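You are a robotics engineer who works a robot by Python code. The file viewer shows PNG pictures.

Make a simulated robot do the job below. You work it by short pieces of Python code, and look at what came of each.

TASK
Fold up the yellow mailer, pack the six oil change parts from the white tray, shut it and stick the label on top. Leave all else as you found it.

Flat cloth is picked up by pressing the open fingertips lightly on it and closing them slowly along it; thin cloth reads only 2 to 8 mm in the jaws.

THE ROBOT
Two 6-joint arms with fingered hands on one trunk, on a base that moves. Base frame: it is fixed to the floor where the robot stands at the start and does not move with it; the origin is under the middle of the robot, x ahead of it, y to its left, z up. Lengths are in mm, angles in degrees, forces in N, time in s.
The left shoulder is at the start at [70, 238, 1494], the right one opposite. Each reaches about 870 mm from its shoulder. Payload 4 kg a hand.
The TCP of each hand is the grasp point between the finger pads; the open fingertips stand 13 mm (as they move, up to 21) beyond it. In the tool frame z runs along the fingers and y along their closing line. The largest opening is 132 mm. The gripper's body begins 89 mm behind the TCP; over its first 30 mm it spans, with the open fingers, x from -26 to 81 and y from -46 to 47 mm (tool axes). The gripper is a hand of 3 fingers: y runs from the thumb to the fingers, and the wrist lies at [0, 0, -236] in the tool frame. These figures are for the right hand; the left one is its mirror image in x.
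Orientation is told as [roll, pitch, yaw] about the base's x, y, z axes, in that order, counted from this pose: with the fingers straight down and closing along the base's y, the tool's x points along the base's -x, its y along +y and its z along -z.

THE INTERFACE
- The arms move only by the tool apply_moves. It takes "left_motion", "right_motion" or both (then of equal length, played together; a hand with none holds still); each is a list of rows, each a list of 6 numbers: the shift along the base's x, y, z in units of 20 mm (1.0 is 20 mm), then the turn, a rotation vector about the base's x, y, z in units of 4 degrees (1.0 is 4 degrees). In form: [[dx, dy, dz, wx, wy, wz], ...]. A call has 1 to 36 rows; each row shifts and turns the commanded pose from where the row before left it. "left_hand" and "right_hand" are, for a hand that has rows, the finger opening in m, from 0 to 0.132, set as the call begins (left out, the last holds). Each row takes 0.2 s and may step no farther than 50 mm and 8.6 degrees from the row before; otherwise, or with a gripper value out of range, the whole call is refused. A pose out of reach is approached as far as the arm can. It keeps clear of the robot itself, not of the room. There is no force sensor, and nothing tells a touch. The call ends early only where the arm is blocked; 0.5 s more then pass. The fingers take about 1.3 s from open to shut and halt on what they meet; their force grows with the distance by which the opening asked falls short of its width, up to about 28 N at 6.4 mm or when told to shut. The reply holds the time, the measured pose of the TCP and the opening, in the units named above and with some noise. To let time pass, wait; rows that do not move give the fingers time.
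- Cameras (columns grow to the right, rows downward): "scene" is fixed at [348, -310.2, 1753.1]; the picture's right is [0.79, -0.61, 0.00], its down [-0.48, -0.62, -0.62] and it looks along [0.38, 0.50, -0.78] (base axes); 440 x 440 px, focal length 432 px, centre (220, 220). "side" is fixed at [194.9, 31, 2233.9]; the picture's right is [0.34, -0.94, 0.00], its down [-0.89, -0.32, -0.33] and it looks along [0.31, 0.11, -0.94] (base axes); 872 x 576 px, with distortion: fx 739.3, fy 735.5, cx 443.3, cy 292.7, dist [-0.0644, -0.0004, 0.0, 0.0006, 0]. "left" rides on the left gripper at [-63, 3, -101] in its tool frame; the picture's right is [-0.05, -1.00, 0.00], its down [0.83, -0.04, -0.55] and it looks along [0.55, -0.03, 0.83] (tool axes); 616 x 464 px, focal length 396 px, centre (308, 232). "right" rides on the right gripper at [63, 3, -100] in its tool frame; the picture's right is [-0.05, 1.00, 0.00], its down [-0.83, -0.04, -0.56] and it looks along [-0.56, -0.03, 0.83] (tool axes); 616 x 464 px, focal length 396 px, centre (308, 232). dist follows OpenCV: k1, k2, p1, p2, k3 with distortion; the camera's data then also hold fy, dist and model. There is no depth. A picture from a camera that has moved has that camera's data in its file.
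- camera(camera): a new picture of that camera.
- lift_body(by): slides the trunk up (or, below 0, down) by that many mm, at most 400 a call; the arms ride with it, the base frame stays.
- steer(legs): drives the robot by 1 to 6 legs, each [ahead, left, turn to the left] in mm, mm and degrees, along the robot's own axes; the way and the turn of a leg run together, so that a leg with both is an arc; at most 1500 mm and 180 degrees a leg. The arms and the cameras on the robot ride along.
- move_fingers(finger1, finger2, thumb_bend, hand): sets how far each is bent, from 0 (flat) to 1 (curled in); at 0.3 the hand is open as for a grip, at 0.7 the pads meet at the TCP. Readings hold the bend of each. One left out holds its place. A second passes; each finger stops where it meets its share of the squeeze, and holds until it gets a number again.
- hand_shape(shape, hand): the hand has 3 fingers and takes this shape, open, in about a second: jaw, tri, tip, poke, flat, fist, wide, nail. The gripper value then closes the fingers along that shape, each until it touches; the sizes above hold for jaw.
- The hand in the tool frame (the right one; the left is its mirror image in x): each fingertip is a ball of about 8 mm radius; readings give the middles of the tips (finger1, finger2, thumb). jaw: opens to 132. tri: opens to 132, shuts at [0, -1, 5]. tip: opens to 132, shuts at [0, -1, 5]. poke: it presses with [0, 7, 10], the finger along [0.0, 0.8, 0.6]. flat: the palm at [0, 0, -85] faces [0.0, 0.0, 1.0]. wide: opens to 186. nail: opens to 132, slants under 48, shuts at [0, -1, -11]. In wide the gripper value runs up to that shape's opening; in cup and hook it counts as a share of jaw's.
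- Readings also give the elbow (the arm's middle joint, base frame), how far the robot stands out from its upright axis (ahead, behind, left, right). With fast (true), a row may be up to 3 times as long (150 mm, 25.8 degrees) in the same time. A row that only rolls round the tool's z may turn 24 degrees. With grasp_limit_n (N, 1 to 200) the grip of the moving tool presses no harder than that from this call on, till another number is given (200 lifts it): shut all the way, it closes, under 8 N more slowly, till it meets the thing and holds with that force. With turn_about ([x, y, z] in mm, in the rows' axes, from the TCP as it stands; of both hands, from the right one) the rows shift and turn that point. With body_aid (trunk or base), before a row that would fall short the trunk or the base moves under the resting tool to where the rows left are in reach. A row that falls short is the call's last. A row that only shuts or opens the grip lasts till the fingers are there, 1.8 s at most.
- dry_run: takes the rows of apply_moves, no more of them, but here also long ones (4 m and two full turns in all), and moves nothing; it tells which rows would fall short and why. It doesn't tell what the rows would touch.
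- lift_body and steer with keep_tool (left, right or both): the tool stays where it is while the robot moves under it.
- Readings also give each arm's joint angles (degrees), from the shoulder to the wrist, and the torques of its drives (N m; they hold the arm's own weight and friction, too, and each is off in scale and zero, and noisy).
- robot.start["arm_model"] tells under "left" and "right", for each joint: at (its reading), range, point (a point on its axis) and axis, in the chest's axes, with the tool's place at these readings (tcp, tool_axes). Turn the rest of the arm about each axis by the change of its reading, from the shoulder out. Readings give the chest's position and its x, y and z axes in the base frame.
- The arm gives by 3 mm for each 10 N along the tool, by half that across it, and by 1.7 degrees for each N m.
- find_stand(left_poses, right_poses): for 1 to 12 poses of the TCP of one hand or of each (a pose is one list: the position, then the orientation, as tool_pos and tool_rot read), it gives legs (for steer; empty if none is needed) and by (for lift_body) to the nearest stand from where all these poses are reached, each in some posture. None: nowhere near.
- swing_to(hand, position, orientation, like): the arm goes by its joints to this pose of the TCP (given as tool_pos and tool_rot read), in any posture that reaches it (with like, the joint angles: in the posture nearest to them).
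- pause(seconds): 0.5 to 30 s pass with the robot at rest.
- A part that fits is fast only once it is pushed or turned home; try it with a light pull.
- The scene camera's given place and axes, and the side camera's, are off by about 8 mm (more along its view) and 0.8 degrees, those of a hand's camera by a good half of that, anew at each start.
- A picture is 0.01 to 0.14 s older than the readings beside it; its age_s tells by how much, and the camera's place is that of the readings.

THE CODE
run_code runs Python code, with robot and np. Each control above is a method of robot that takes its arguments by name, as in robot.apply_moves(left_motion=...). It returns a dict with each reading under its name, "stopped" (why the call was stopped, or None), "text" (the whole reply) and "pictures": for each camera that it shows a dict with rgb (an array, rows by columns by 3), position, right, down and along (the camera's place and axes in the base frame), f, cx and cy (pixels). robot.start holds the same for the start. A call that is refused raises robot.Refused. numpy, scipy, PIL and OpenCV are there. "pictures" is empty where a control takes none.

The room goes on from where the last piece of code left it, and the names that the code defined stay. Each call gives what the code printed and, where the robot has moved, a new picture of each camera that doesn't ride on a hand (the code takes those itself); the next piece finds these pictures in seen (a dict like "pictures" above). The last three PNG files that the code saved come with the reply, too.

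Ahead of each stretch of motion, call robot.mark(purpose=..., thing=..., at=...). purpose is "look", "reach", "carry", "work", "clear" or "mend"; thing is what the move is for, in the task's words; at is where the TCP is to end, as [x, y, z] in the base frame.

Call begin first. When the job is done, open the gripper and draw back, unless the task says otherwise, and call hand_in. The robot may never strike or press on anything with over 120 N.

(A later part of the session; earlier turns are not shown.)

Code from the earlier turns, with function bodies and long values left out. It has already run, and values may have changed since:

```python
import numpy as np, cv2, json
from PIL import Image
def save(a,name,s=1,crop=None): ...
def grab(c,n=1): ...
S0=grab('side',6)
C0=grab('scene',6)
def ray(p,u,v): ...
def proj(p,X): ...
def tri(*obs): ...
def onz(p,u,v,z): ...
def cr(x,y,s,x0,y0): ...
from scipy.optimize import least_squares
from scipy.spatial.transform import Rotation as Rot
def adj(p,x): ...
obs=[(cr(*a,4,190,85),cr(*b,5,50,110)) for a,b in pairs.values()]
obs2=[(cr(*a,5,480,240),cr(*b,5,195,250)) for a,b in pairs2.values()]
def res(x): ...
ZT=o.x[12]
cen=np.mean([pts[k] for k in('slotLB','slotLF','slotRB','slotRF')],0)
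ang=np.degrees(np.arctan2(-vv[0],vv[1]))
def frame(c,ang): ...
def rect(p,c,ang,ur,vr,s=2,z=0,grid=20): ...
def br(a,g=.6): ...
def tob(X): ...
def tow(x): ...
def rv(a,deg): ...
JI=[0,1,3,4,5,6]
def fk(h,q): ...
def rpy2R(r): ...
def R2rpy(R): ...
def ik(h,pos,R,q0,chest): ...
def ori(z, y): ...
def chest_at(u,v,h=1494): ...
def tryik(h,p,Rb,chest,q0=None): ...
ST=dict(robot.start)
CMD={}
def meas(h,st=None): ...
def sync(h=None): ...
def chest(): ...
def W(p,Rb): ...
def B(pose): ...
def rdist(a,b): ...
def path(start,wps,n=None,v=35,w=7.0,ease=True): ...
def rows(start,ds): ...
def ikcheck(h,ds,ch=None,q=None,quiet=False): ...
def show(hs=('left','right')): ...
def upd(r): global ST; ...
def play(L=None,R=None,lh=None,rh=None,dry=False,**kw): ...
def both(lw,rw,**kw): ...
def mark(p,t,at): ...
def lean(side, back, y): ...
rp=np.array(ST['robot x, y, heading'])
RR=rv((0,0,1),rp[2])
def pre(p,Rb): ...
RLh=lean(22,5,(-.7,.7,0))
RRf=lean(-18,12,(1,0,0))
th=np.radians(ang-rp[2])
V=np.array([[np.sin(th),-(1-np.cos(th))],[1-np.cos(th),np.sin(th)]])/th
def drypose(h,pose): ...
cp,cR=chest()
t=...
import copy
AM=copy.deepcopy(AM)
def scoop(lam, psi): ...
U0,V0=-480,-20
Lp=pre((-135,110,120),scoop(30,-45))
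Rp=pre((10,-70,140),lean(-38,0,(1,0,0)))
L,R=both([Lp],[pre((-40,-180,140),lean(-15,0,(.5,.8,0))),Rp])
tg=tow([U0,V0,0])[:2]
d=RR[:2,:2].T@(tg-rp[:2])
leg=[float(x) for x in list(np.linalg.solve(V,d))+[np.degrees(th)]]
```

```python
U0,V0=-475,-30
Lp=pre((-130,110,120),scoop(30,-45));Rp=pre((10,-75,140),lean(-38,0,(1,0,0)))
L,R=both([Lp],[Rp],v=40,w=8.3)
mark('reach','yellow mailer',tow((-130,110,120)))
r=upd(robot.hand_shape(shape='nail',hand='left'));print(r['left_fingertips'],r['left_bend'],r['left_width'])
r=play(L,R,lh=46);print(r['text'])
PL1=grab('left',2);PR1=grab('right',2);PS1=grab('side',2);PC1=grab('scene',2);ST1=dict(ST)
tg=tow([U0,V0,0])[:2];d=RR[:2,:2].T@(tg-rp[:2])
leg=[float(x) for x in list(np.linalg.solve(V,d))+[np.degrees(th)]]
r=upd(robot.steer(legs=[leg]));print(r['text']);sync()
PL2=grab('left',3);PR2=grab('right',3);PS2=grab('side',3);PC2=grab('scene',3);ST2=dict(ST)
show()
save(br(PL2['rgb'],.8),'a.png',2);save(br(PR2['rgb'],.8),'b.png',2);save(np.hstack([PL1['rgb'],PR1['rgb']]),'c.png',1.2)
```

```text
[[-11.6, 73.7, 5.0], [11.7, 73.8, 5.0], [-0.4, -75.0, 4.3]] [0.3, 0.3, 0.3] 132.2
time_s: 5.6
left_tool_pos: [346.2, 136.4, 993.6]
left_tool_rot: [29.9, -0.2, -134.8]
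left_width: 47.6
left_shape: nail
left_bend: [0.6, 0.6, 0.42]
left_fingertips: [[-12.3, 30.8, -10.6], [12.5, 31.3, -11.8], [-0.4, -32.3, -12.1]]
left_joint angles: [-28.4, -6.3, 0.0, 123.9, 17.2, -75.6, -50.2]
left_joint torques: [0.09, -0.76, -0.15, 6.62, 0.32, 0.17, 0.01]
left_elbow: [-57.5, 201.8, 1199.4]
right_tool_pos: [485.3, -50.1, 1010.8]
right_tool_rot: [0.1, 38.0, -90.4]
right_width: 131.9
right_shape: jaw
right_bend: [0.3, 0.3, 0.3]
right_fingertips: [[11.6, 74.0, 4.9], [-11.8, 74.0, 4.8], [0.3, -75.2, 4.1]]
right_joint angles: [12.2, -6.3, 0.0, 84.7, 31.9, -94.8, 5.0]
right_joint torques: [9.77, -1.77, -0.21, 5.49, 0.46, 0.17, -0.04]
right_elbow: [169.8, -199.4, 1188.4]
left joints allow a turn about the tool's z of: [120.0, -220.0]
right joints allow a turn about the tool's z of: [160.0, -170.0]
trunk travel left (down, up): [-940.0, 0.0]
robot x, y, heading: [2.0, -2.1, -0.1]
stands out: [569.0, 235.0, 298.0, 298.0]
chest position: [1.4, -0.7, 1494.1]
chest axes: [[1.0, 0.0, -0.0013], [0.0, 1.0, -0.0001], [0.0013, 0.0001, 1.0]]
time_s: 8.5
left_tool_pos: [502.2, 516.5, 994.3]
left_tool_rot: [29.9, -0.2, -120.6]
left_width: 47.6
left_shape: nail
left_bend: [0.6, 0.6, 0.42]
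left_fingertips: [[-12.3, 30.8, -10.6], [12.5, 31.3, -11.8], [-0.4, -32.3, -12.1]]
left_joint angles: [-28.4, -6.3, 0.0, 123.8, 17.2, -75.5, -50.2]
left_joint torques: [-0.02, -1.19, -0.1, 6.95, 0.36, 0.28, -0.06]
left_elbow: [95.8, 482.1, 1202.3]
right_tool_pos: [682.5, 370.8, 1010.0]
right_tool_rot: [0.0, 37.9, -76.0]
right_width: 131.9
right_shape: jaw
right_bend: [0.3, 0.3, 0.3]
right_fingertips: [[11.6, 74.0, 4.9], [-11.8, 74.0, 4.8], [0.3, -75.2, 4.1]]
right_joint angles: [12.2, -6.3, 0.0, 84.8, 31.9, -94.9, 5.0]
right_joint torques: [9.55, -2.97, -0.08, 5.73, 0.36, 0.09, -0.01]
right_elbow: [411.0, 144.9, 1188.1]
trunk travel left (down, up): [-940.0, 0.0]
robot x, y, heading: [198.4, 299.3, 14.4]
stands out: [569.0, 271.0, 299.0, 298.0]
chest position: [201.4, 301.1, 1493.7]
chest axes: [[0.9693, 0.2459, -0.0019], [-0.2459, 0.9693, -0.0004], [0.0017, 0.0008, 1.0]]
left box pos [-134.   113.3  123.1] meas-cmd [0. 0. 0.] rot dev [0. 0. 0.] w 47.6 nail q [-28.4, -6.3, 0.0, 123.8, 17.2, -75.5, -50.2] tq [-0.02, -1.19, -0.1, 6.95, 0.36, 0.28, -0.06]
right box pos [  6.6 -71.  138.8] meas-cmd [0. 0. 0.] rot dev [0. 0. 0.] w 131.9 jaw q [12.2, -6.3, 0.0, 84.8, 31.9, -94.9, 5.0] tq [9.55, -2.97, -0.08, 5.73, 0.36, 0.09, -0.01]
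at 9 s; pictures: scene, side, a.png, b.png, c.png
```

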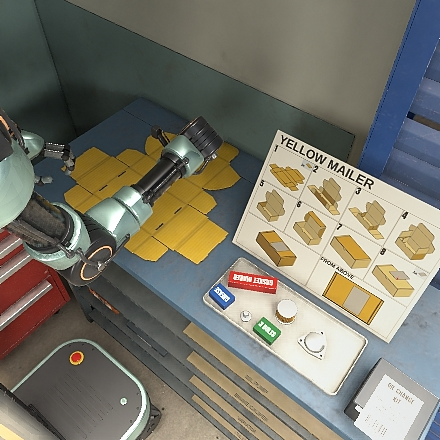

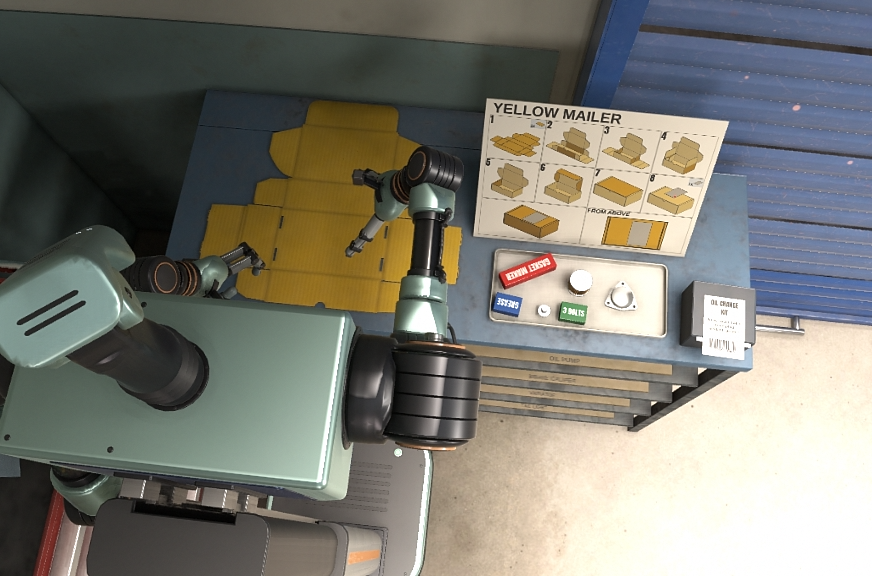

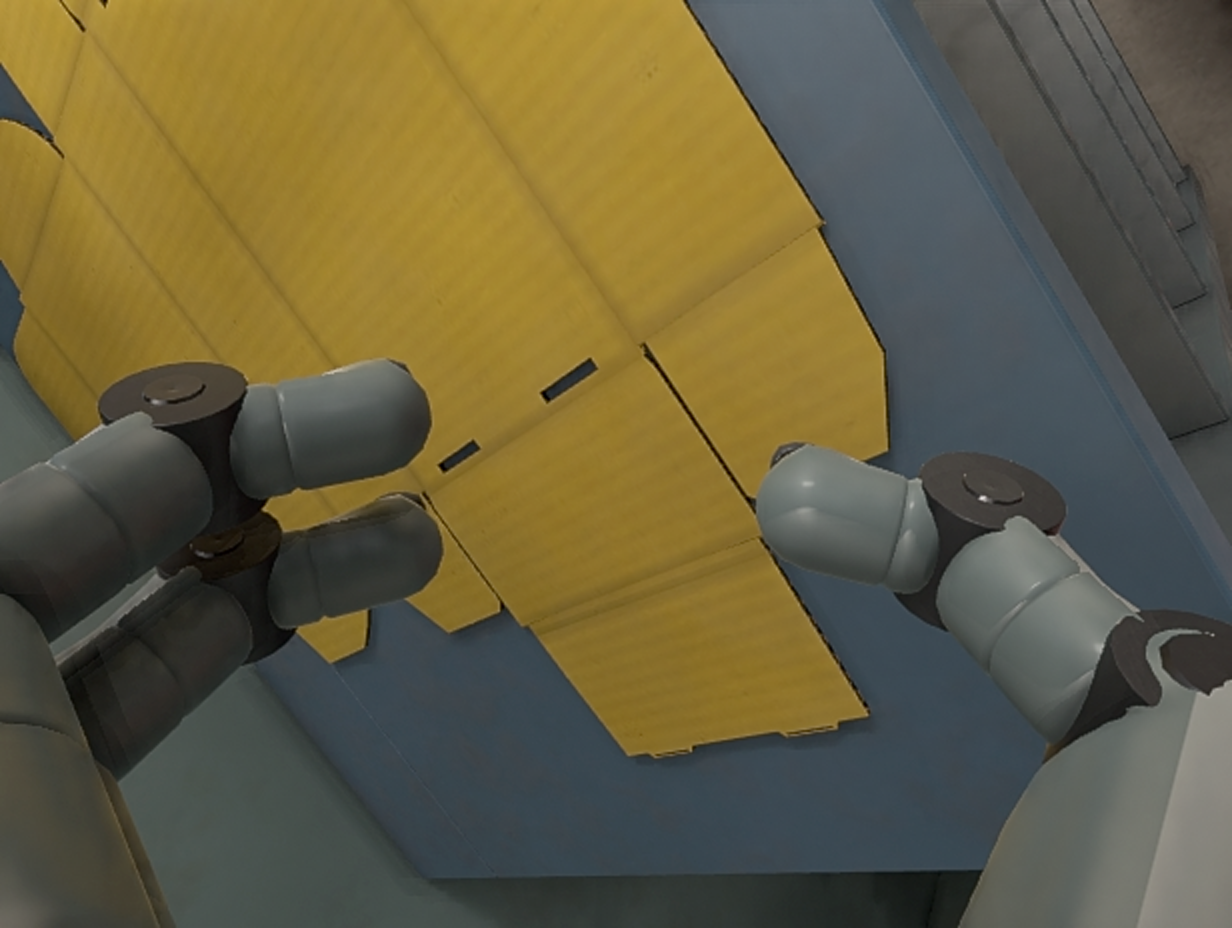

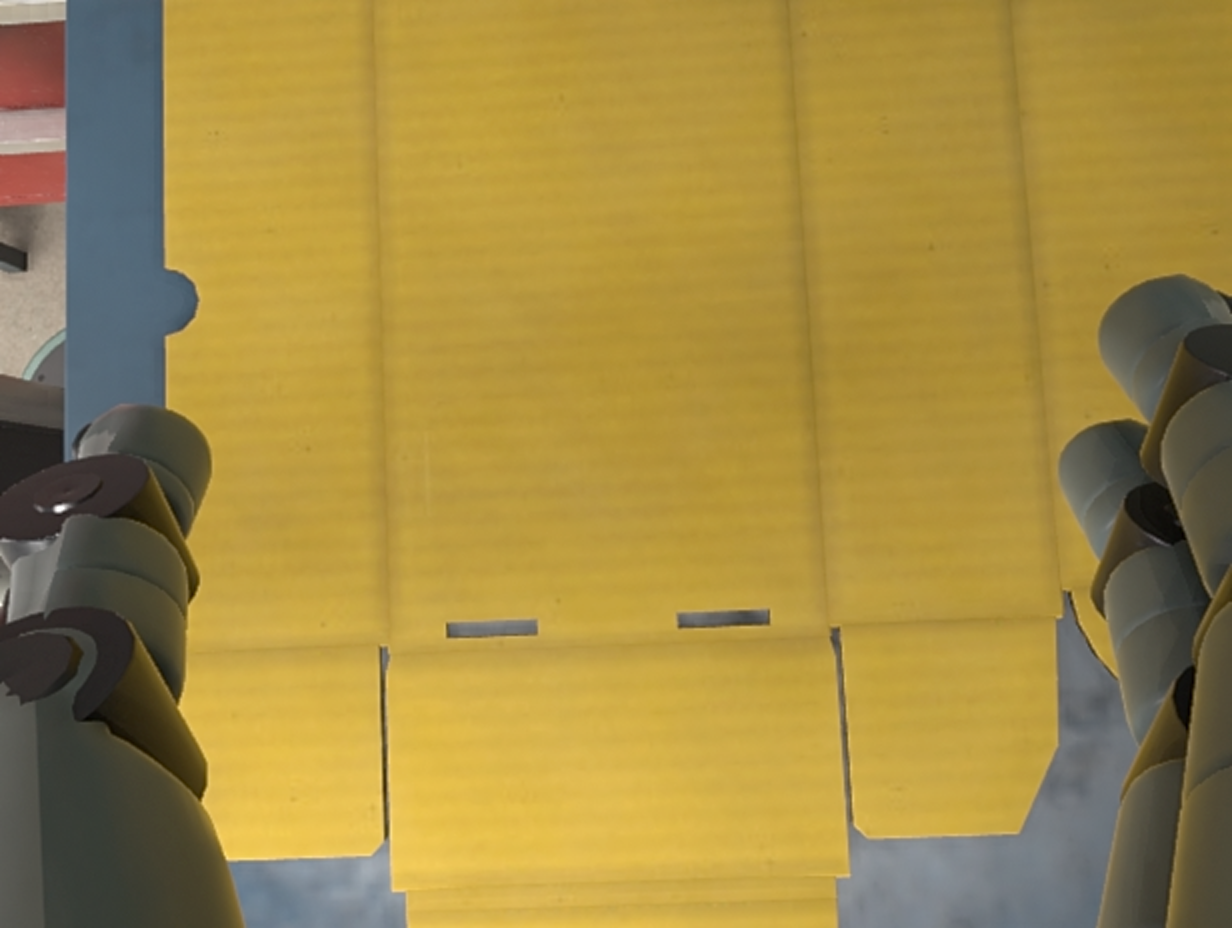

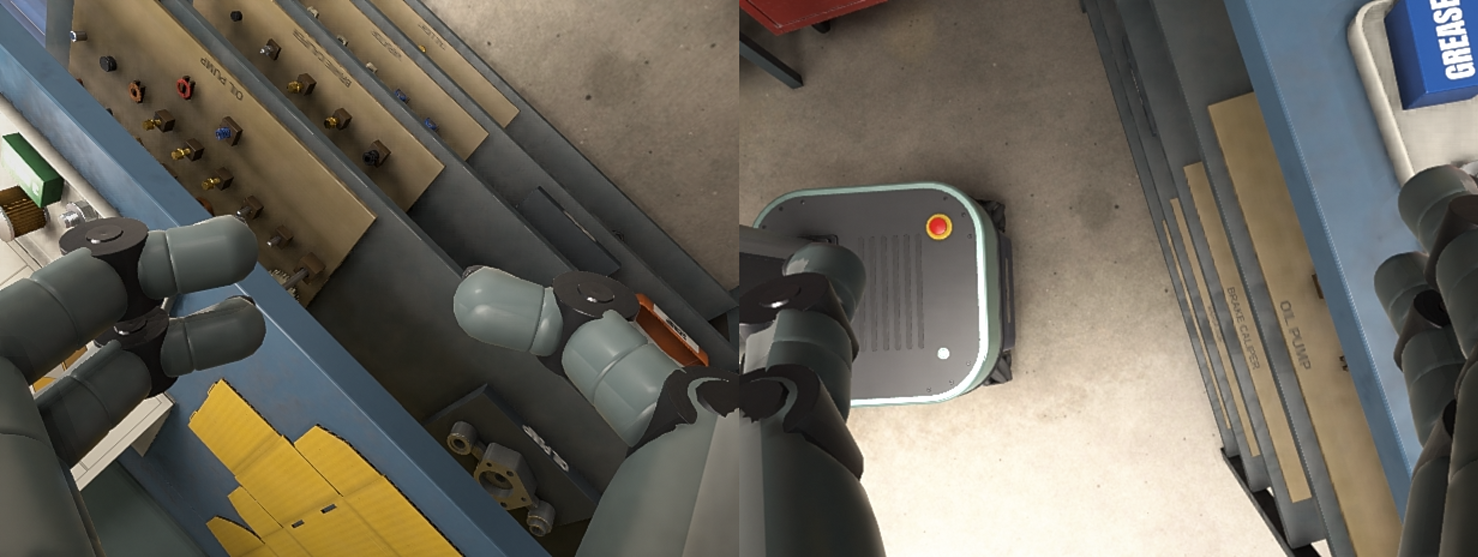

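```python
def q2(x,y,s=2): return ((x+.5)/s-.5,(y+.5)/s-.5)
def handcam(p,h,st,x):
    # correction x (3 shift,3 rot deg) in the tool frame
    tp,tR=meas(h,st);q=dict(p);Rc=tR@Rot.from_rotvec(np.radians(x[3:6])).as_matrix()@tR.T
    q['position']=p['position']+tR@x[:3]
    for k in('right','down','along'):q[k]=Rc@p[k]
    return q
dim0=dict(su0=21,su1=49,sv0=105,sv1=110,wu=136,wv=111,c1u=132,c1v=148,c2u=118,c2v=173,iu=61,iv=258,ou=68.5,ov=183.5,d1u=240,d2u=195,dv=163,nv=10,nu=125,sm=35,svm=107.5)
def mp(d,su,ku,sv,kv): return np.array([su*d[ku],sv*d[kv] if kv else 0,0.])
OB={'L2':[((-1,'su1',1,'sv0'),(592,358)),((-1,'su1',1,'sv1'),(598,370)),((-1,'su0',1,'sv1'),(547,403)),((-1,'su0',1,'sv0'),(541,392)),
((1,'su0',1,'sv0'),(476,439)),((1,'su0',1,'sv1'),(481,449)),((1,'su1',1,'sv1'),(443,474)),((1,'su1',1,'sv0'),(438,465)),
((-1,'wu',1,'wv'),(823,222)),((-1,'c1u',1,'c1v'),(883,349)),((-1,'c2u',1,'c2v'),(887,453)),((-1,'iu',1,'iv'),(868,715)),((1,'iu',1,'iv'),(629,755)),((-1,'ou',1,'ov'),(758,540)),((1,'ou',1,'ov'),(528,627)),((1,'c2u',1,'c2v'),(450,632)),((1,'d1u',1,'dv'),(333,663)),((1,'d2u',1,'dv'),(366,647))],
'R2':[((-1,'su1',-1,'sv0'),(446,622)),((-1,'su0',-1,'sv0'),(537,619)),((-1,'su0',-1,'sv1'),(537,635)),((-1,'su1',-1,'sv1'),(446,638)),
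((1,'su0',-1,'sv0'),(677,613)),((1,'su1',-1,'sv0'),(770,609)),((1,'su1',-1,'sv1'),(770,625)),((1,'su0',-1,'sv1'),(678,629)),
((-1,'ou',-1,'ov'),(392,891)),((1,'ou',-1,'ov'),(849,876)),((1,'c1u',-1,'c1v'),(1058,745)),((1,'c2u',-1,'c2v'),(1019,833)),((1,'wu',-1,'wv'),(1062,617)),((-1,'wu',1,'nv'),(163,267)),((-1,'wu',-1,'nv'),(165,336)),((-1,'nu',1,None),(198,300))]}
for k in OB: OB[k]=[(a,q2(*b)) for a,b in OB[k]]
OB['L1']=[(a,q2(*b,1.2)) for a,b in[((-1,'iu',-1,'iv'),(221,379)),((1,'iu',-1,'iv'),(188,424)),((-1,'sm',-1,'svm'),(329,508)),((1,'sm',-1,'svm'),(297,524)),((-1,'c2u',-1,'c2v'),(317,425)),((1,'d1u',-1,'dv'),(206,529))]]
keys=[(1,'sm',1,'svm'),(-1,'sm',1,'svm'),(1,'sm',-1,'svm'),(-1,'sm',-1,'svm'),(1,'iu',1,'iv'),(-1,'iu',1,'iv'),(1,'iu',-1,'iv'),(-1,'iu',-1,'iv'),(-1,'nu',1,None),(1,'d1u',1,'dv'),(1,'d1u',-1,'dv')]
OB['S']=[(k,o_[0]) for k,o_ in zip(keys,obs)];OB['C']=[(k,o_[1]) for k,o_ in zip(keys,obs)]
dk=list(dim0)
def unpack(x):
    d={k:dim0[k]+x[28+i] for i,k in enumerate(dk)};d['sm']=(d['su0']+d['su1'])/2;d['svm']=(d['sv0']+d['sv1'])/2
    cams={'S':adj(S0,x[:6]),'C':adj(C0,x[6:12]),'L2':handcam(PL2,'left',ST2,x[12:18]),'L1':handcam(PL1,'left',ST1,x[12:18]),'R2':handcam(PR2,'right',ST2,x[18:24])}
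    return d,cams,frame(cen+x[24:27],ang+x[27])
for n,p,h in(('L',PL2,'left'),('R',PR2,'right')):
    tp,tR=meas(h,ST2);print(n,tR.T@(p['position']-tp),[np.round(tR.T@p[k],3).tolist() for k in('right','down','along')])
    tips=np.array(ST2[h+'_fingertips'])@tR.T+tp;print(proj(p,tips)*2+.5)
def res(x,verbose=False):
    d,cams,(c,R)=unpack(x)
    r=list(x[:3]/8)+list(x[3:6]/.6)+list(x[6:9]/8)+list(x[9:12]/.6)+list(x[12:15]/3)+list(x[15:18]/.35)+list(x[18:21]/3)+list(x[21:24]/.35)+list(x[28:]/4)
    for k,ob in OB.items():
        e=proj(cams[k],np.array([mp(d,*a) for a,b in ob])@R.T+c)-np.array([b for a,b in ob])
        if verbose:print(k,e.round(1).tolist())
        r+=list(e.ravel()/(1 if k=='L1' else .6))
    for a,b in obs2: r+=[tri((cams['S'],*a),(cams['C'],*b))[1][0]/.7]
    return np.array(r)
o=least_squares(res,np.zeros(28+len(dk)),loss='soft_l1');res(o.x,True)
np.set_printoptions(precision=2);print(o.x[:28].round(2),o.cost);print(np.sqrt(np.diag(np.linalg.inv(o.jac.T@o.jac)))[:28]);print({k:round(v,1) for k,v in unpack(o.x)[0].items()});np.set_printoptions(precision=1)
save(br(PL2['rgb'],.8),'a.png',6,(360,200,580,340));save(br(PL2['rgb'],.8),'b.png',6,(30,160,250,340))
```

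```text
L [-64.2   1.9 -99.8] [[-0.051, -0.999, 0.001], [0.831, -0.043, -0.554], [0.553, -0.028, 0.832]]
[[373.1 405.9]
 [387.8 558.9]
 [841.2 507.2]]
R [  62.8    2.7 -101.2] [[-0.054, 0.999, -0.002], [-0.83, -0.046, -0.555], [-0.554, -0.028, 0.832]]
[[1125.6  328.5]
 [1082.   463.3]
 [ 141.1  445.5]]
L2 [[-0.6, -0.4], [0.4, -0.5], [0.4, 0.4], [-0.4, 0.4], [-0.7, 0.1], [0.3, -0.0], [0.9, 0.0], [0.0, -0.1], [-0.3, 0.1], [0.1, 1.1], [0.2, -1.2], [-0.3, 0.2], [0.1, 0.0], [3.8, -2.3], [-2.0, -0.0], [-0.1, 0.3], [-0.6, -0.0], [0.0, 0.2]]
R2 [[-0.1, 0.3], [-0.2, -0.0], [0.1, -0.4], [0.1, -0.0], [0.1, 0.1], [-0.3, 0.2], [0.2, -0.1], [0.0, -0.2], [0.3, 0.2], [-1.1, 0.2], [0.2, -1.1], [-0.5, 0.2], [0.5, -0.0], [0.6, 0.1], [-0.4, 0.0], [-0.0, -0.1]]
L1 [[0.4, -0.3], [0.6, 0.9], [-0.2, 0.4], [0.7, -0.2], [-0.8, 0.1], [0.2, -4.6]]
S [[0.0, -0.0], [-0.1, -0.1], [0.2, -0.0], [-0.0, 0.1], [-0.1, -0.4], [-0.4, 0.2], [-0.1, -0.1], [0.0, 0.0], [0.3, 0.3], [0.3, -0.1], [0.0, 0.1]]
C [[0.1, 0.0], [0.1, 0.1], [0.1, 0.1], [0.1, 0.1], [-0.3, 0.1], [-0.2, 0.0], [0.0, -0.4], [-0.2, -0.1], [0.2, -0.2], [-0.2, 0.2], [0.2, 0.0]]
[ 1.41 -7.58  3.67 -0.04  0.36  0.18 -1.12 -0.45  4.63 -0.26 -0.88  0.01 -1.24 -0.36 -1.68 -0.22  0.11 -0.06 -0.74  1.27  3.05 -0.3   0.09 -0.01  1.03 -5.43
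 10.97  0.09] 33.83524346298318
[6.37 7.01 5.04 0.26 0.28 0.17 5.11 4.23 5.15 0.22 0.3  0.18 2.31 2.28 2.48 0.19 0.17 0.12 2.38 2.47 2.77 0.18 0.29 0.22 2.42 2.43 2.72 0.15]
{'su0': np.float64(21.4), 'su1': np.float64(49.3), 'sv0': np.float64(104.6), 'sv1': np.float64(109.2), 'wu': np.float64(136.6), 'wv': np.float64(110.4), 'c1u': np.float64(132.1), 'c1v': np.float64(147.1), 'c2u': np.float64(118.2), 'c2v': np.float64(172.6), 'iu': np.float64(60.7), 'iv': np.float64(256.5), 'ou': np.float64(67.5), 'ov': np.float64(183.2), 'd1u': np.float64(238.5), 'd2u': np.float64(194.0), 'dv': np.float64(162.2), 'nv': np.float64(11.2), 'nu': np.float64(125.7), 'sm': np.float64(35.4), 'svm': np.float64(106.9)}
at 9 s; pictures: a.png, b.png
```

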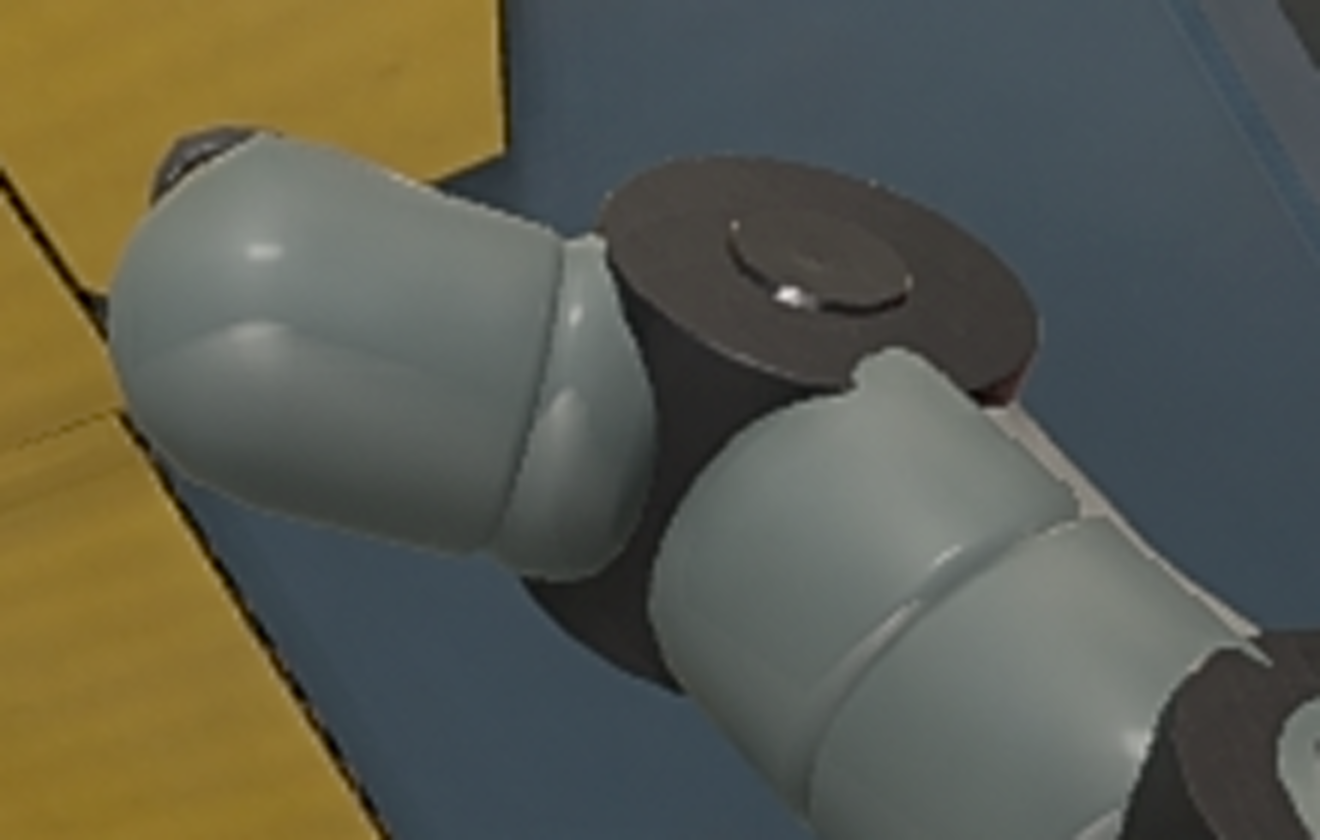

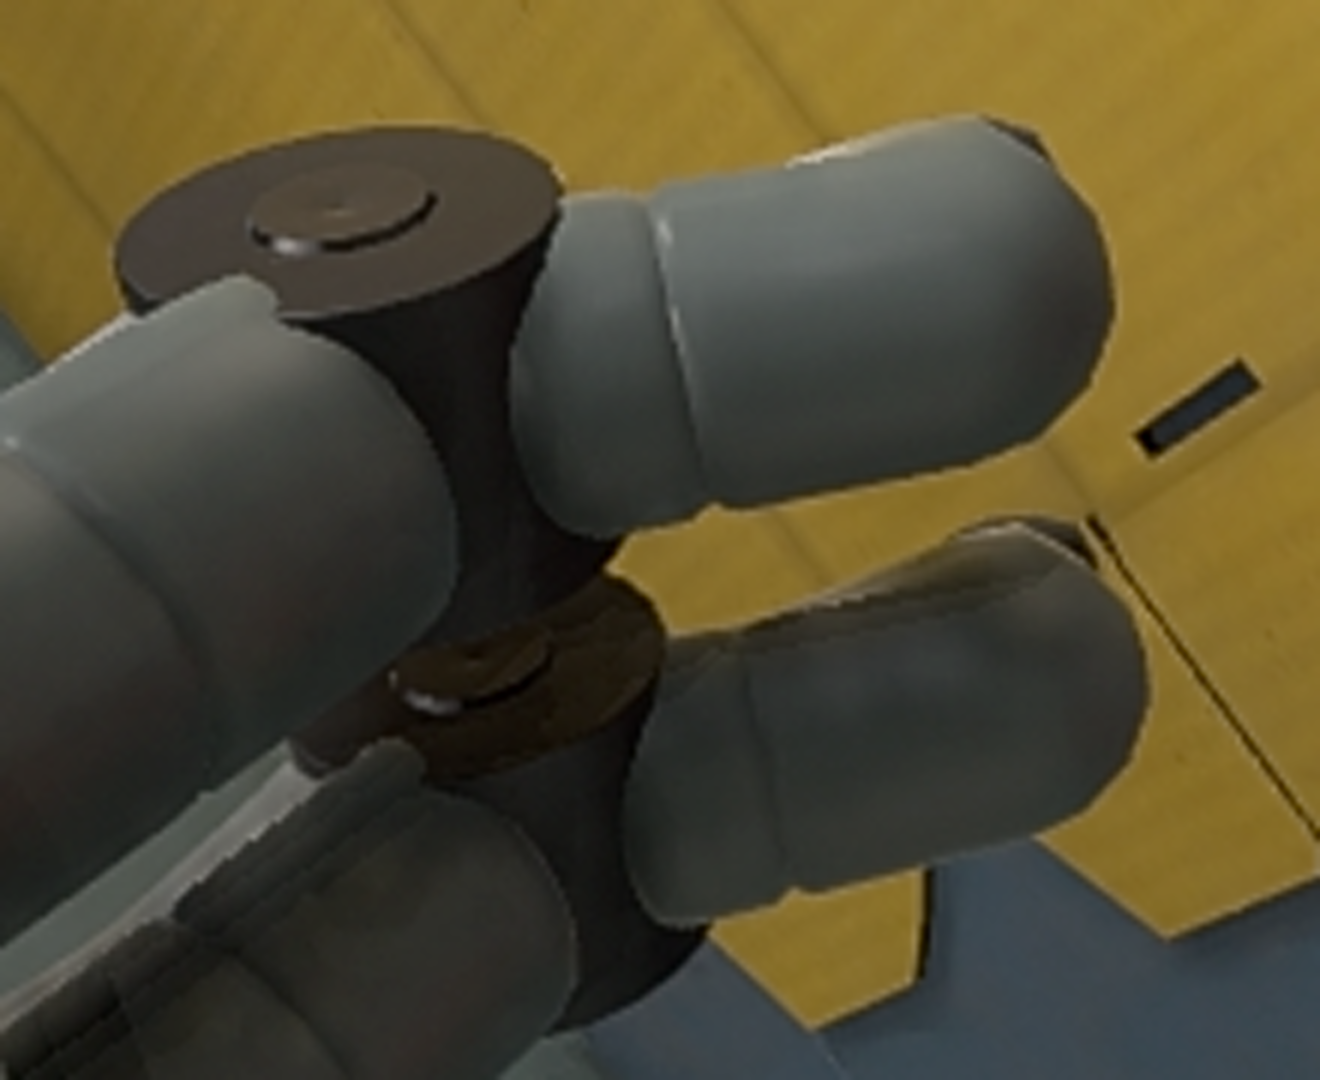

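```python
XC=o.x.copy();DIM,cams,(BC,BR)=unpack(XC);ang=ang+XC[27];cen0=cen.copy();print(BC,ang)
HC={'left':XC[12:18].copy(),'right':XC[18:24].copy()}
def cam(c,n=2):
    p=grab(c,n)
    if c=='side':return adj(p,XC[:6])
    if c=='scene':return adj(p,XC[6:12])
    return handcam(p,c,ST,HC[c])
def toolpt(p,h,st,u,v,x):
    tp,tR=meas(h,st);o_,d=ray(p,u,v);o_=tR.T@(o_-tp);d=tR.T@d;return o_+d*(x-o_[0])/d[0]
p=cams['L2']
for nm,px,x in(('thumb DIP',cr(820,260,6,360,200),-11),('thumb PIP',q2(1205,657),-12),('thumb nail',cr(155,190,6,360,200),-2),('thumb nail2',cr(200,133,6,360,200),-3),('thumb apex',cr(108,320,6,360,200),0),('f1 DIP',cr(340,205,6,30,160),-22),('f2 DIP',cr(475,660,6,30,160),2.5),('f1 nail',cr(1040,135,6,30,160),-14),('f2 nail',cr(1090,540,6,30,160),10)):
    print(nm,toolpt(p,'left',ST2,*px,x))
p=cams['R2']
for nm,px,x in(('thumb DIP',q2(68,490),11),('thumb PIP',q2(35,665),12),('f2 DIP',q2(1175,512),-2)):
    print('open',nm,toolpt(p,'right',ST2,*px,x))
Image.fromarray(rect(cams['R2'],BC,ang,(-180,200),(-210,100),3.5)).save('a.png')
Image.fromarray(rect(cams['L2'],BC,ang,(-180,200),(-40,280),3.5)).save('b.png')
```

```text
[660.3 432.8 882.1] 13.811106720192612
thumb DIP [-11.  -47.7 -20.9]
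thumb PIP [-12.  -56.4 -49.4]
thumb nail [ -2.  -24.1  -4.2]
thumb nail2 [ -3.  -26.9  -0.3]
thumb apex [  0.  -20.9 -12.4]
f1 DIP [-22.   48.  -25.5]
f2 DIP [  2.5  50.3 -21.6]
f1 nail [-14.   28.8  -1.8]
f2 nail [10.  28.6 -1. ]
open thumb DIP [ 11.  -63.4 -21.1]
open thumb PIP [ 12.  -49.1 -49.9]
open f2 DIP [ -2.   71.7 -18.8]
at 9 s; pictures: a.png, b.png
```

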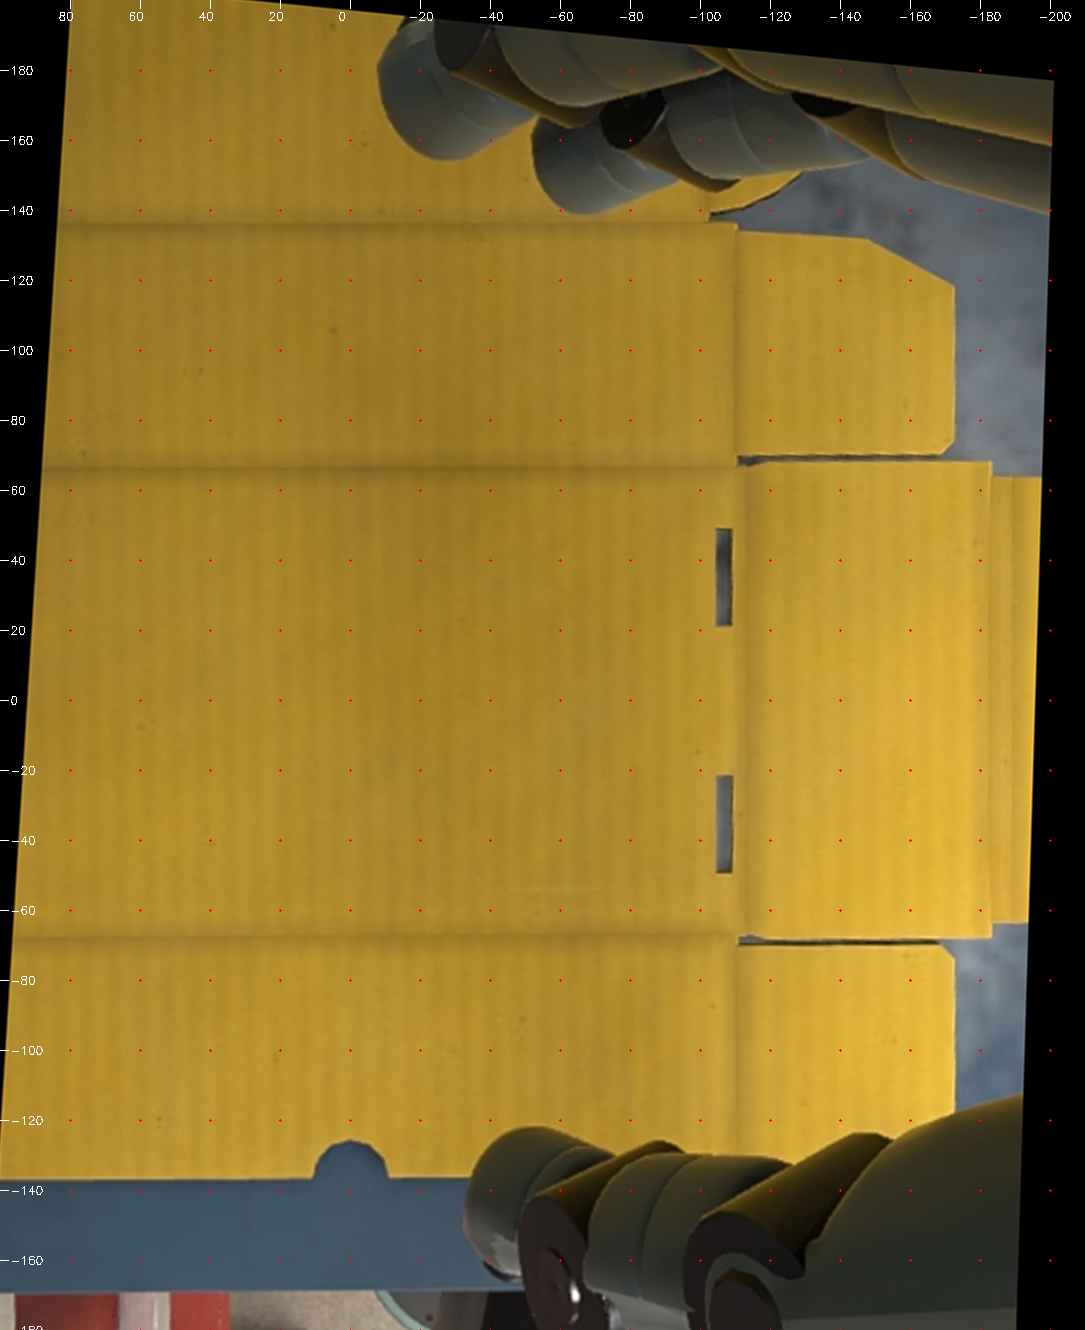

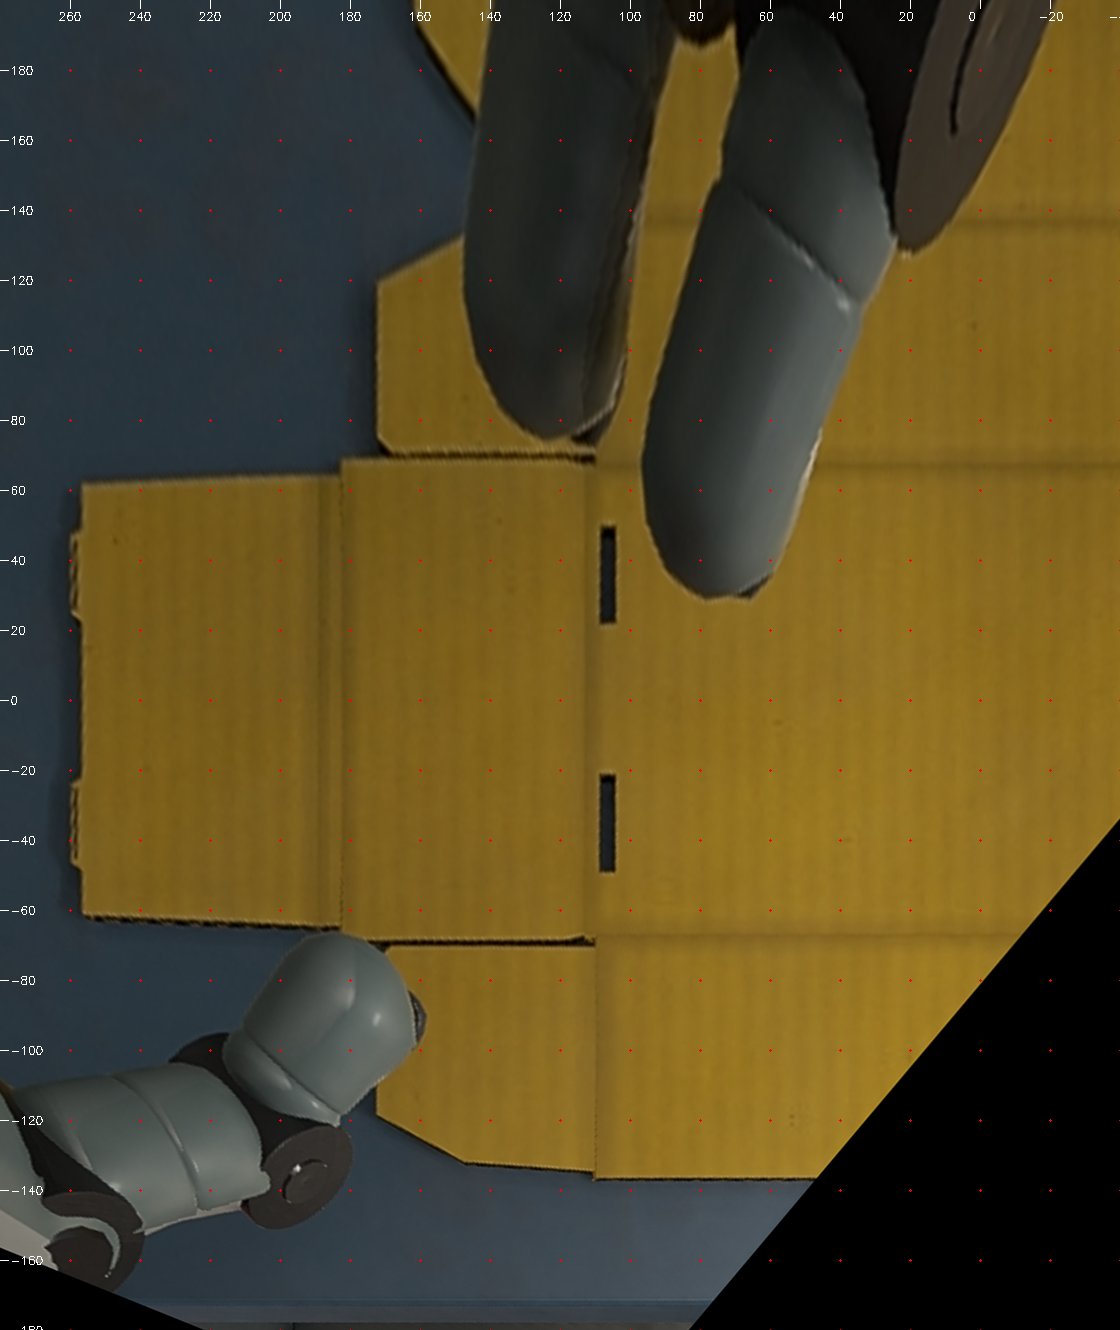

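```python
def at(pt,Rb,tp): # pose (box frame) that puts tool point tp at box point pt
    return W(np.array(pt,float)-Rb@np.array(tp,float),Rb)
def tips(h,st=None):
    st=st or ST;p,R=B(meas(h,st));return np.array(st[h+'_fingertips'])@R.T+p
def jac(h,q):
    cp,cR=chest();p,R,_=fk(h,q);J=np.zeros((6,7))
    for i in JI:
        q2_=np.array(q,float);q2_[i]+=.01;p2,R2,_=fk(h,q2_)
        J[:3,i]=BR.T@cR@(p2-p)/1000/np.radians(.01);J[3:,i]=BR.T@cR@Rot.from_matrix(R2@R.T).as_rotvec()/np.radians(.01)
    return J
def force(h,t0,st=None):
    st=st or ST;J=jac(h,st[h+'_joint angles']);dt=np.array(st[h+'_joint torques'])-np.array(t0)
    w=np.array([1,1,0,1,3,3,0.]);return -np.linalg.lstsq(J[:3].T*w[:,None],dt*w,rcond=None)[0]
RH=lean(-42,0,(1,0,0));TPH=(-12,8,5)
HOLD=np.array([22,-45,8.])
R=path(CMD['right'],[at(HOLD+[0,0,9],RH,TPH)],v=25)
ikcheck('right',R)
mark('reach','yellow mailer',at(HOLD,RH,TPH)[0])
r=play(R=R,rh=0);show(['right']);print(r['right_fingertips'],r['right_bend'],tips('right'))
PR3=cam('right');ST3=dict(ST);t0=ST['right_joint torques']
r=play(R=path(CMD['right'],[at(HOLD+[0,0,-2],RH,TPH)],v=5));show(['right']);print(r['right_fingertips'],tips('right'),force('right',t0))
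PR4=cam('right');ST4=dict(ST)
save(br(PR3['rgb'],.8),'a.png',2);save(br(PR4['rgb'],.8),'b.png',2)
```

```text
right rows 6 ik err 0.0 margin 3 maxstep 7 end q [ 18.  -6.   0.  56.  37. -76.  -8.] []
right box pos [ 14.3 -40.1  30.8] meas-cmd [ 0.3 -0.7  2. ] rot dev [-0.2 -0.1  0.1] w 100.4 jaw q [17.5, -6.1, 0.0, 57.5, 37.2, -76.5, -7.4] tq [10.33, -2.39, -0.08, 5.28, 0.35, -0.03, 0.02]
[[10.8, 54.4, 6.2], [-11.8, 55.3, 6.0], [-1.3, -59.0, 5.3]] [0.41, 0.41, 0.39] [[ 68.7 -27.8  33.4]
 [ 69.7 -44.8  18.5]
 [-44.7 -37.7  25.9]]
right box pos [ 16.7 -40.2  22.9] meas-cmd [ 2.7 -0.7  5.1] rot dev [ 0.4 -0.4 -0.1] w 29.5 jaw q [18.8, -5.8, 0.0, 53.8, 38.5, -74.3, -9.4] tq [7.12, -1.17, -0.17, 2.74, -0.41, -0.57, 0.07]
[[12.3, 19.0, 6.0], [-12.2, 24.2, 6.0], [0.2, -26.1, 4.7]] [[ 35.7 -27.1  26.9]
 [ 41.  -45.2  10.4]
 [ -9.4 -36.8  19.3]] [2.8 0.7 4.1]
at 14 s; pictures: scene, side, a.png, b.png
```

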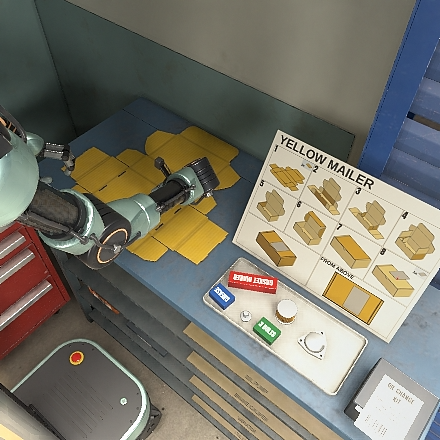

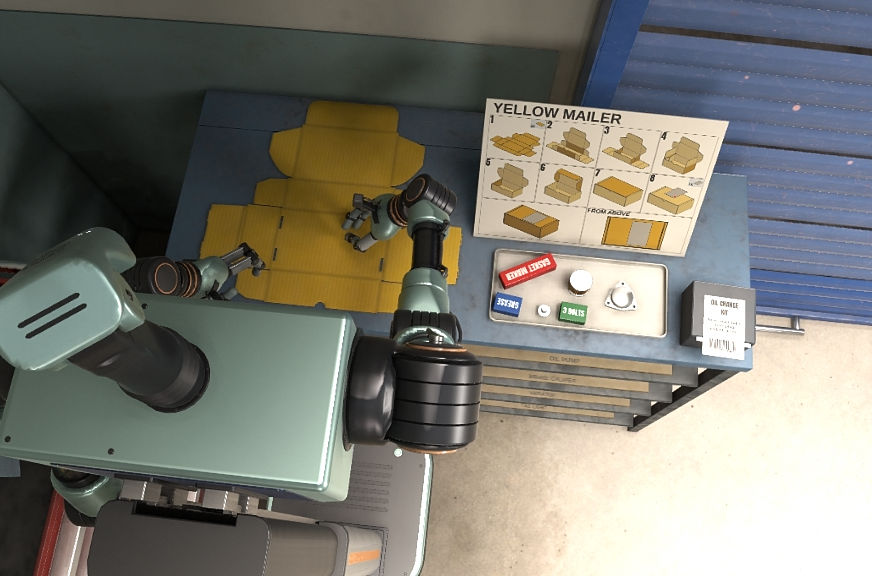

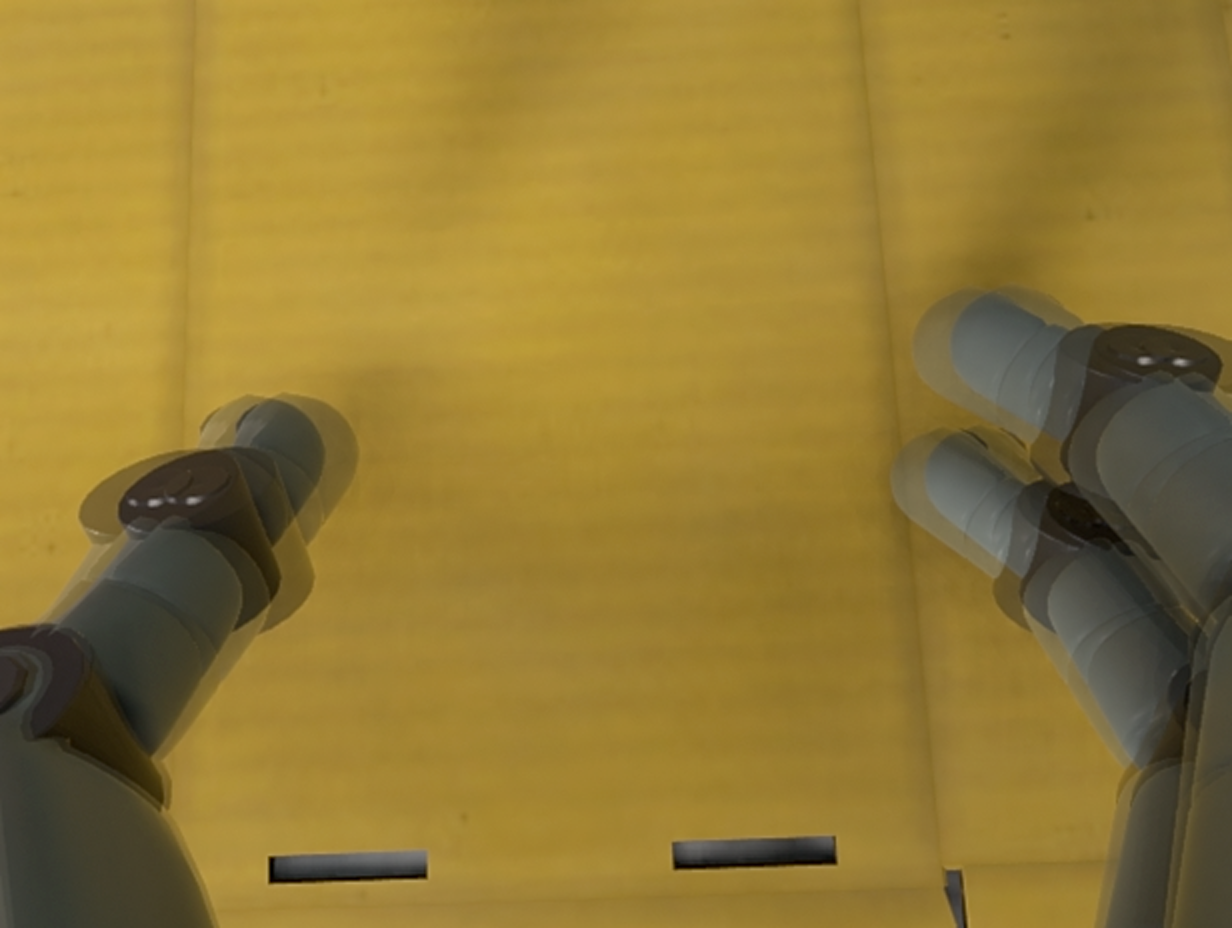

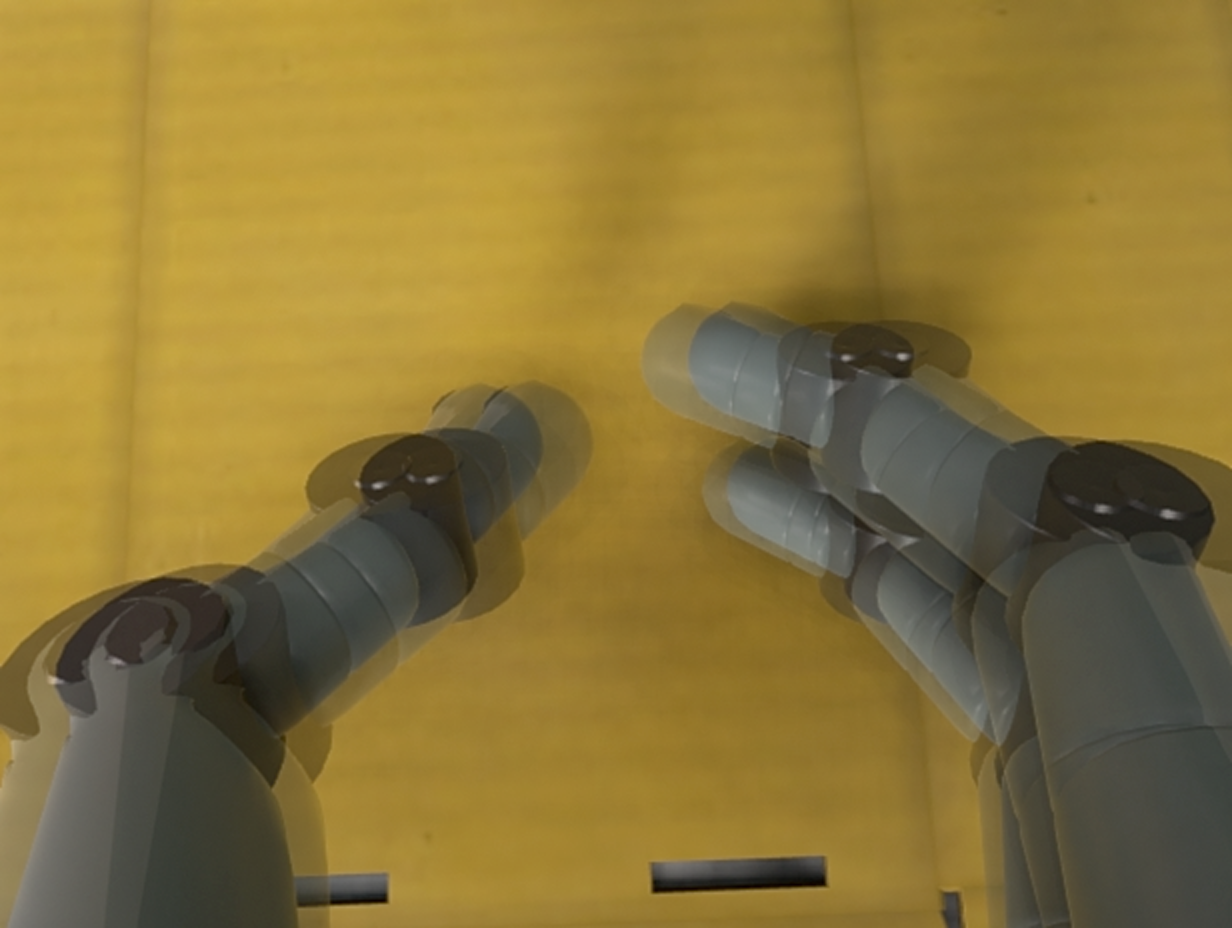

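```python
r=upd(robot.pause(seconds=0.5));show(['right']);print(r['right_fingertips'],r['right_bend'],tips('right'),force('right',t0))
PR4=cam('right');ST4=dict(ST);PL4=cam('left')
save(br(PR4['rgb'],.8),'a.png',2)
Image.fromarray(rect(PL4,BC,ang,(-180,200),(-40,280),3.5)).save('b.png')
Image.fromarray(rect(PR4,BC,ang,(-100,130),(-130,40),4.5)).save('c.png')
```

```text
right box pos [ 17.  -40.3  23.2] meas-cmd [ 3.  -0.9  5.4] rot dev [ 0.3 -0.4 -0. ] w 0.0 jaw q [18.8, -5.7, 0.0, 53.8, 38.5, -74.3, -9.3] tq [6.69, -1.08, -0.32, 2.35, -0.51, -0.69, 0.11]
[[11.8, 3.7, 6.2], [-11.6, 11.1, 6.1], [0.3, -6.3, 3.6]] [0.71, 0.68, 0.7] [[ 20.6 -27.4  26.5]
 [ 28.1 -44.8  10.9]
 [ 10.7 -37.7  20.7]] [3.4 0.7 4.5]
at 15 s; pictures: scene, side, a.png, b.png, c.png
```

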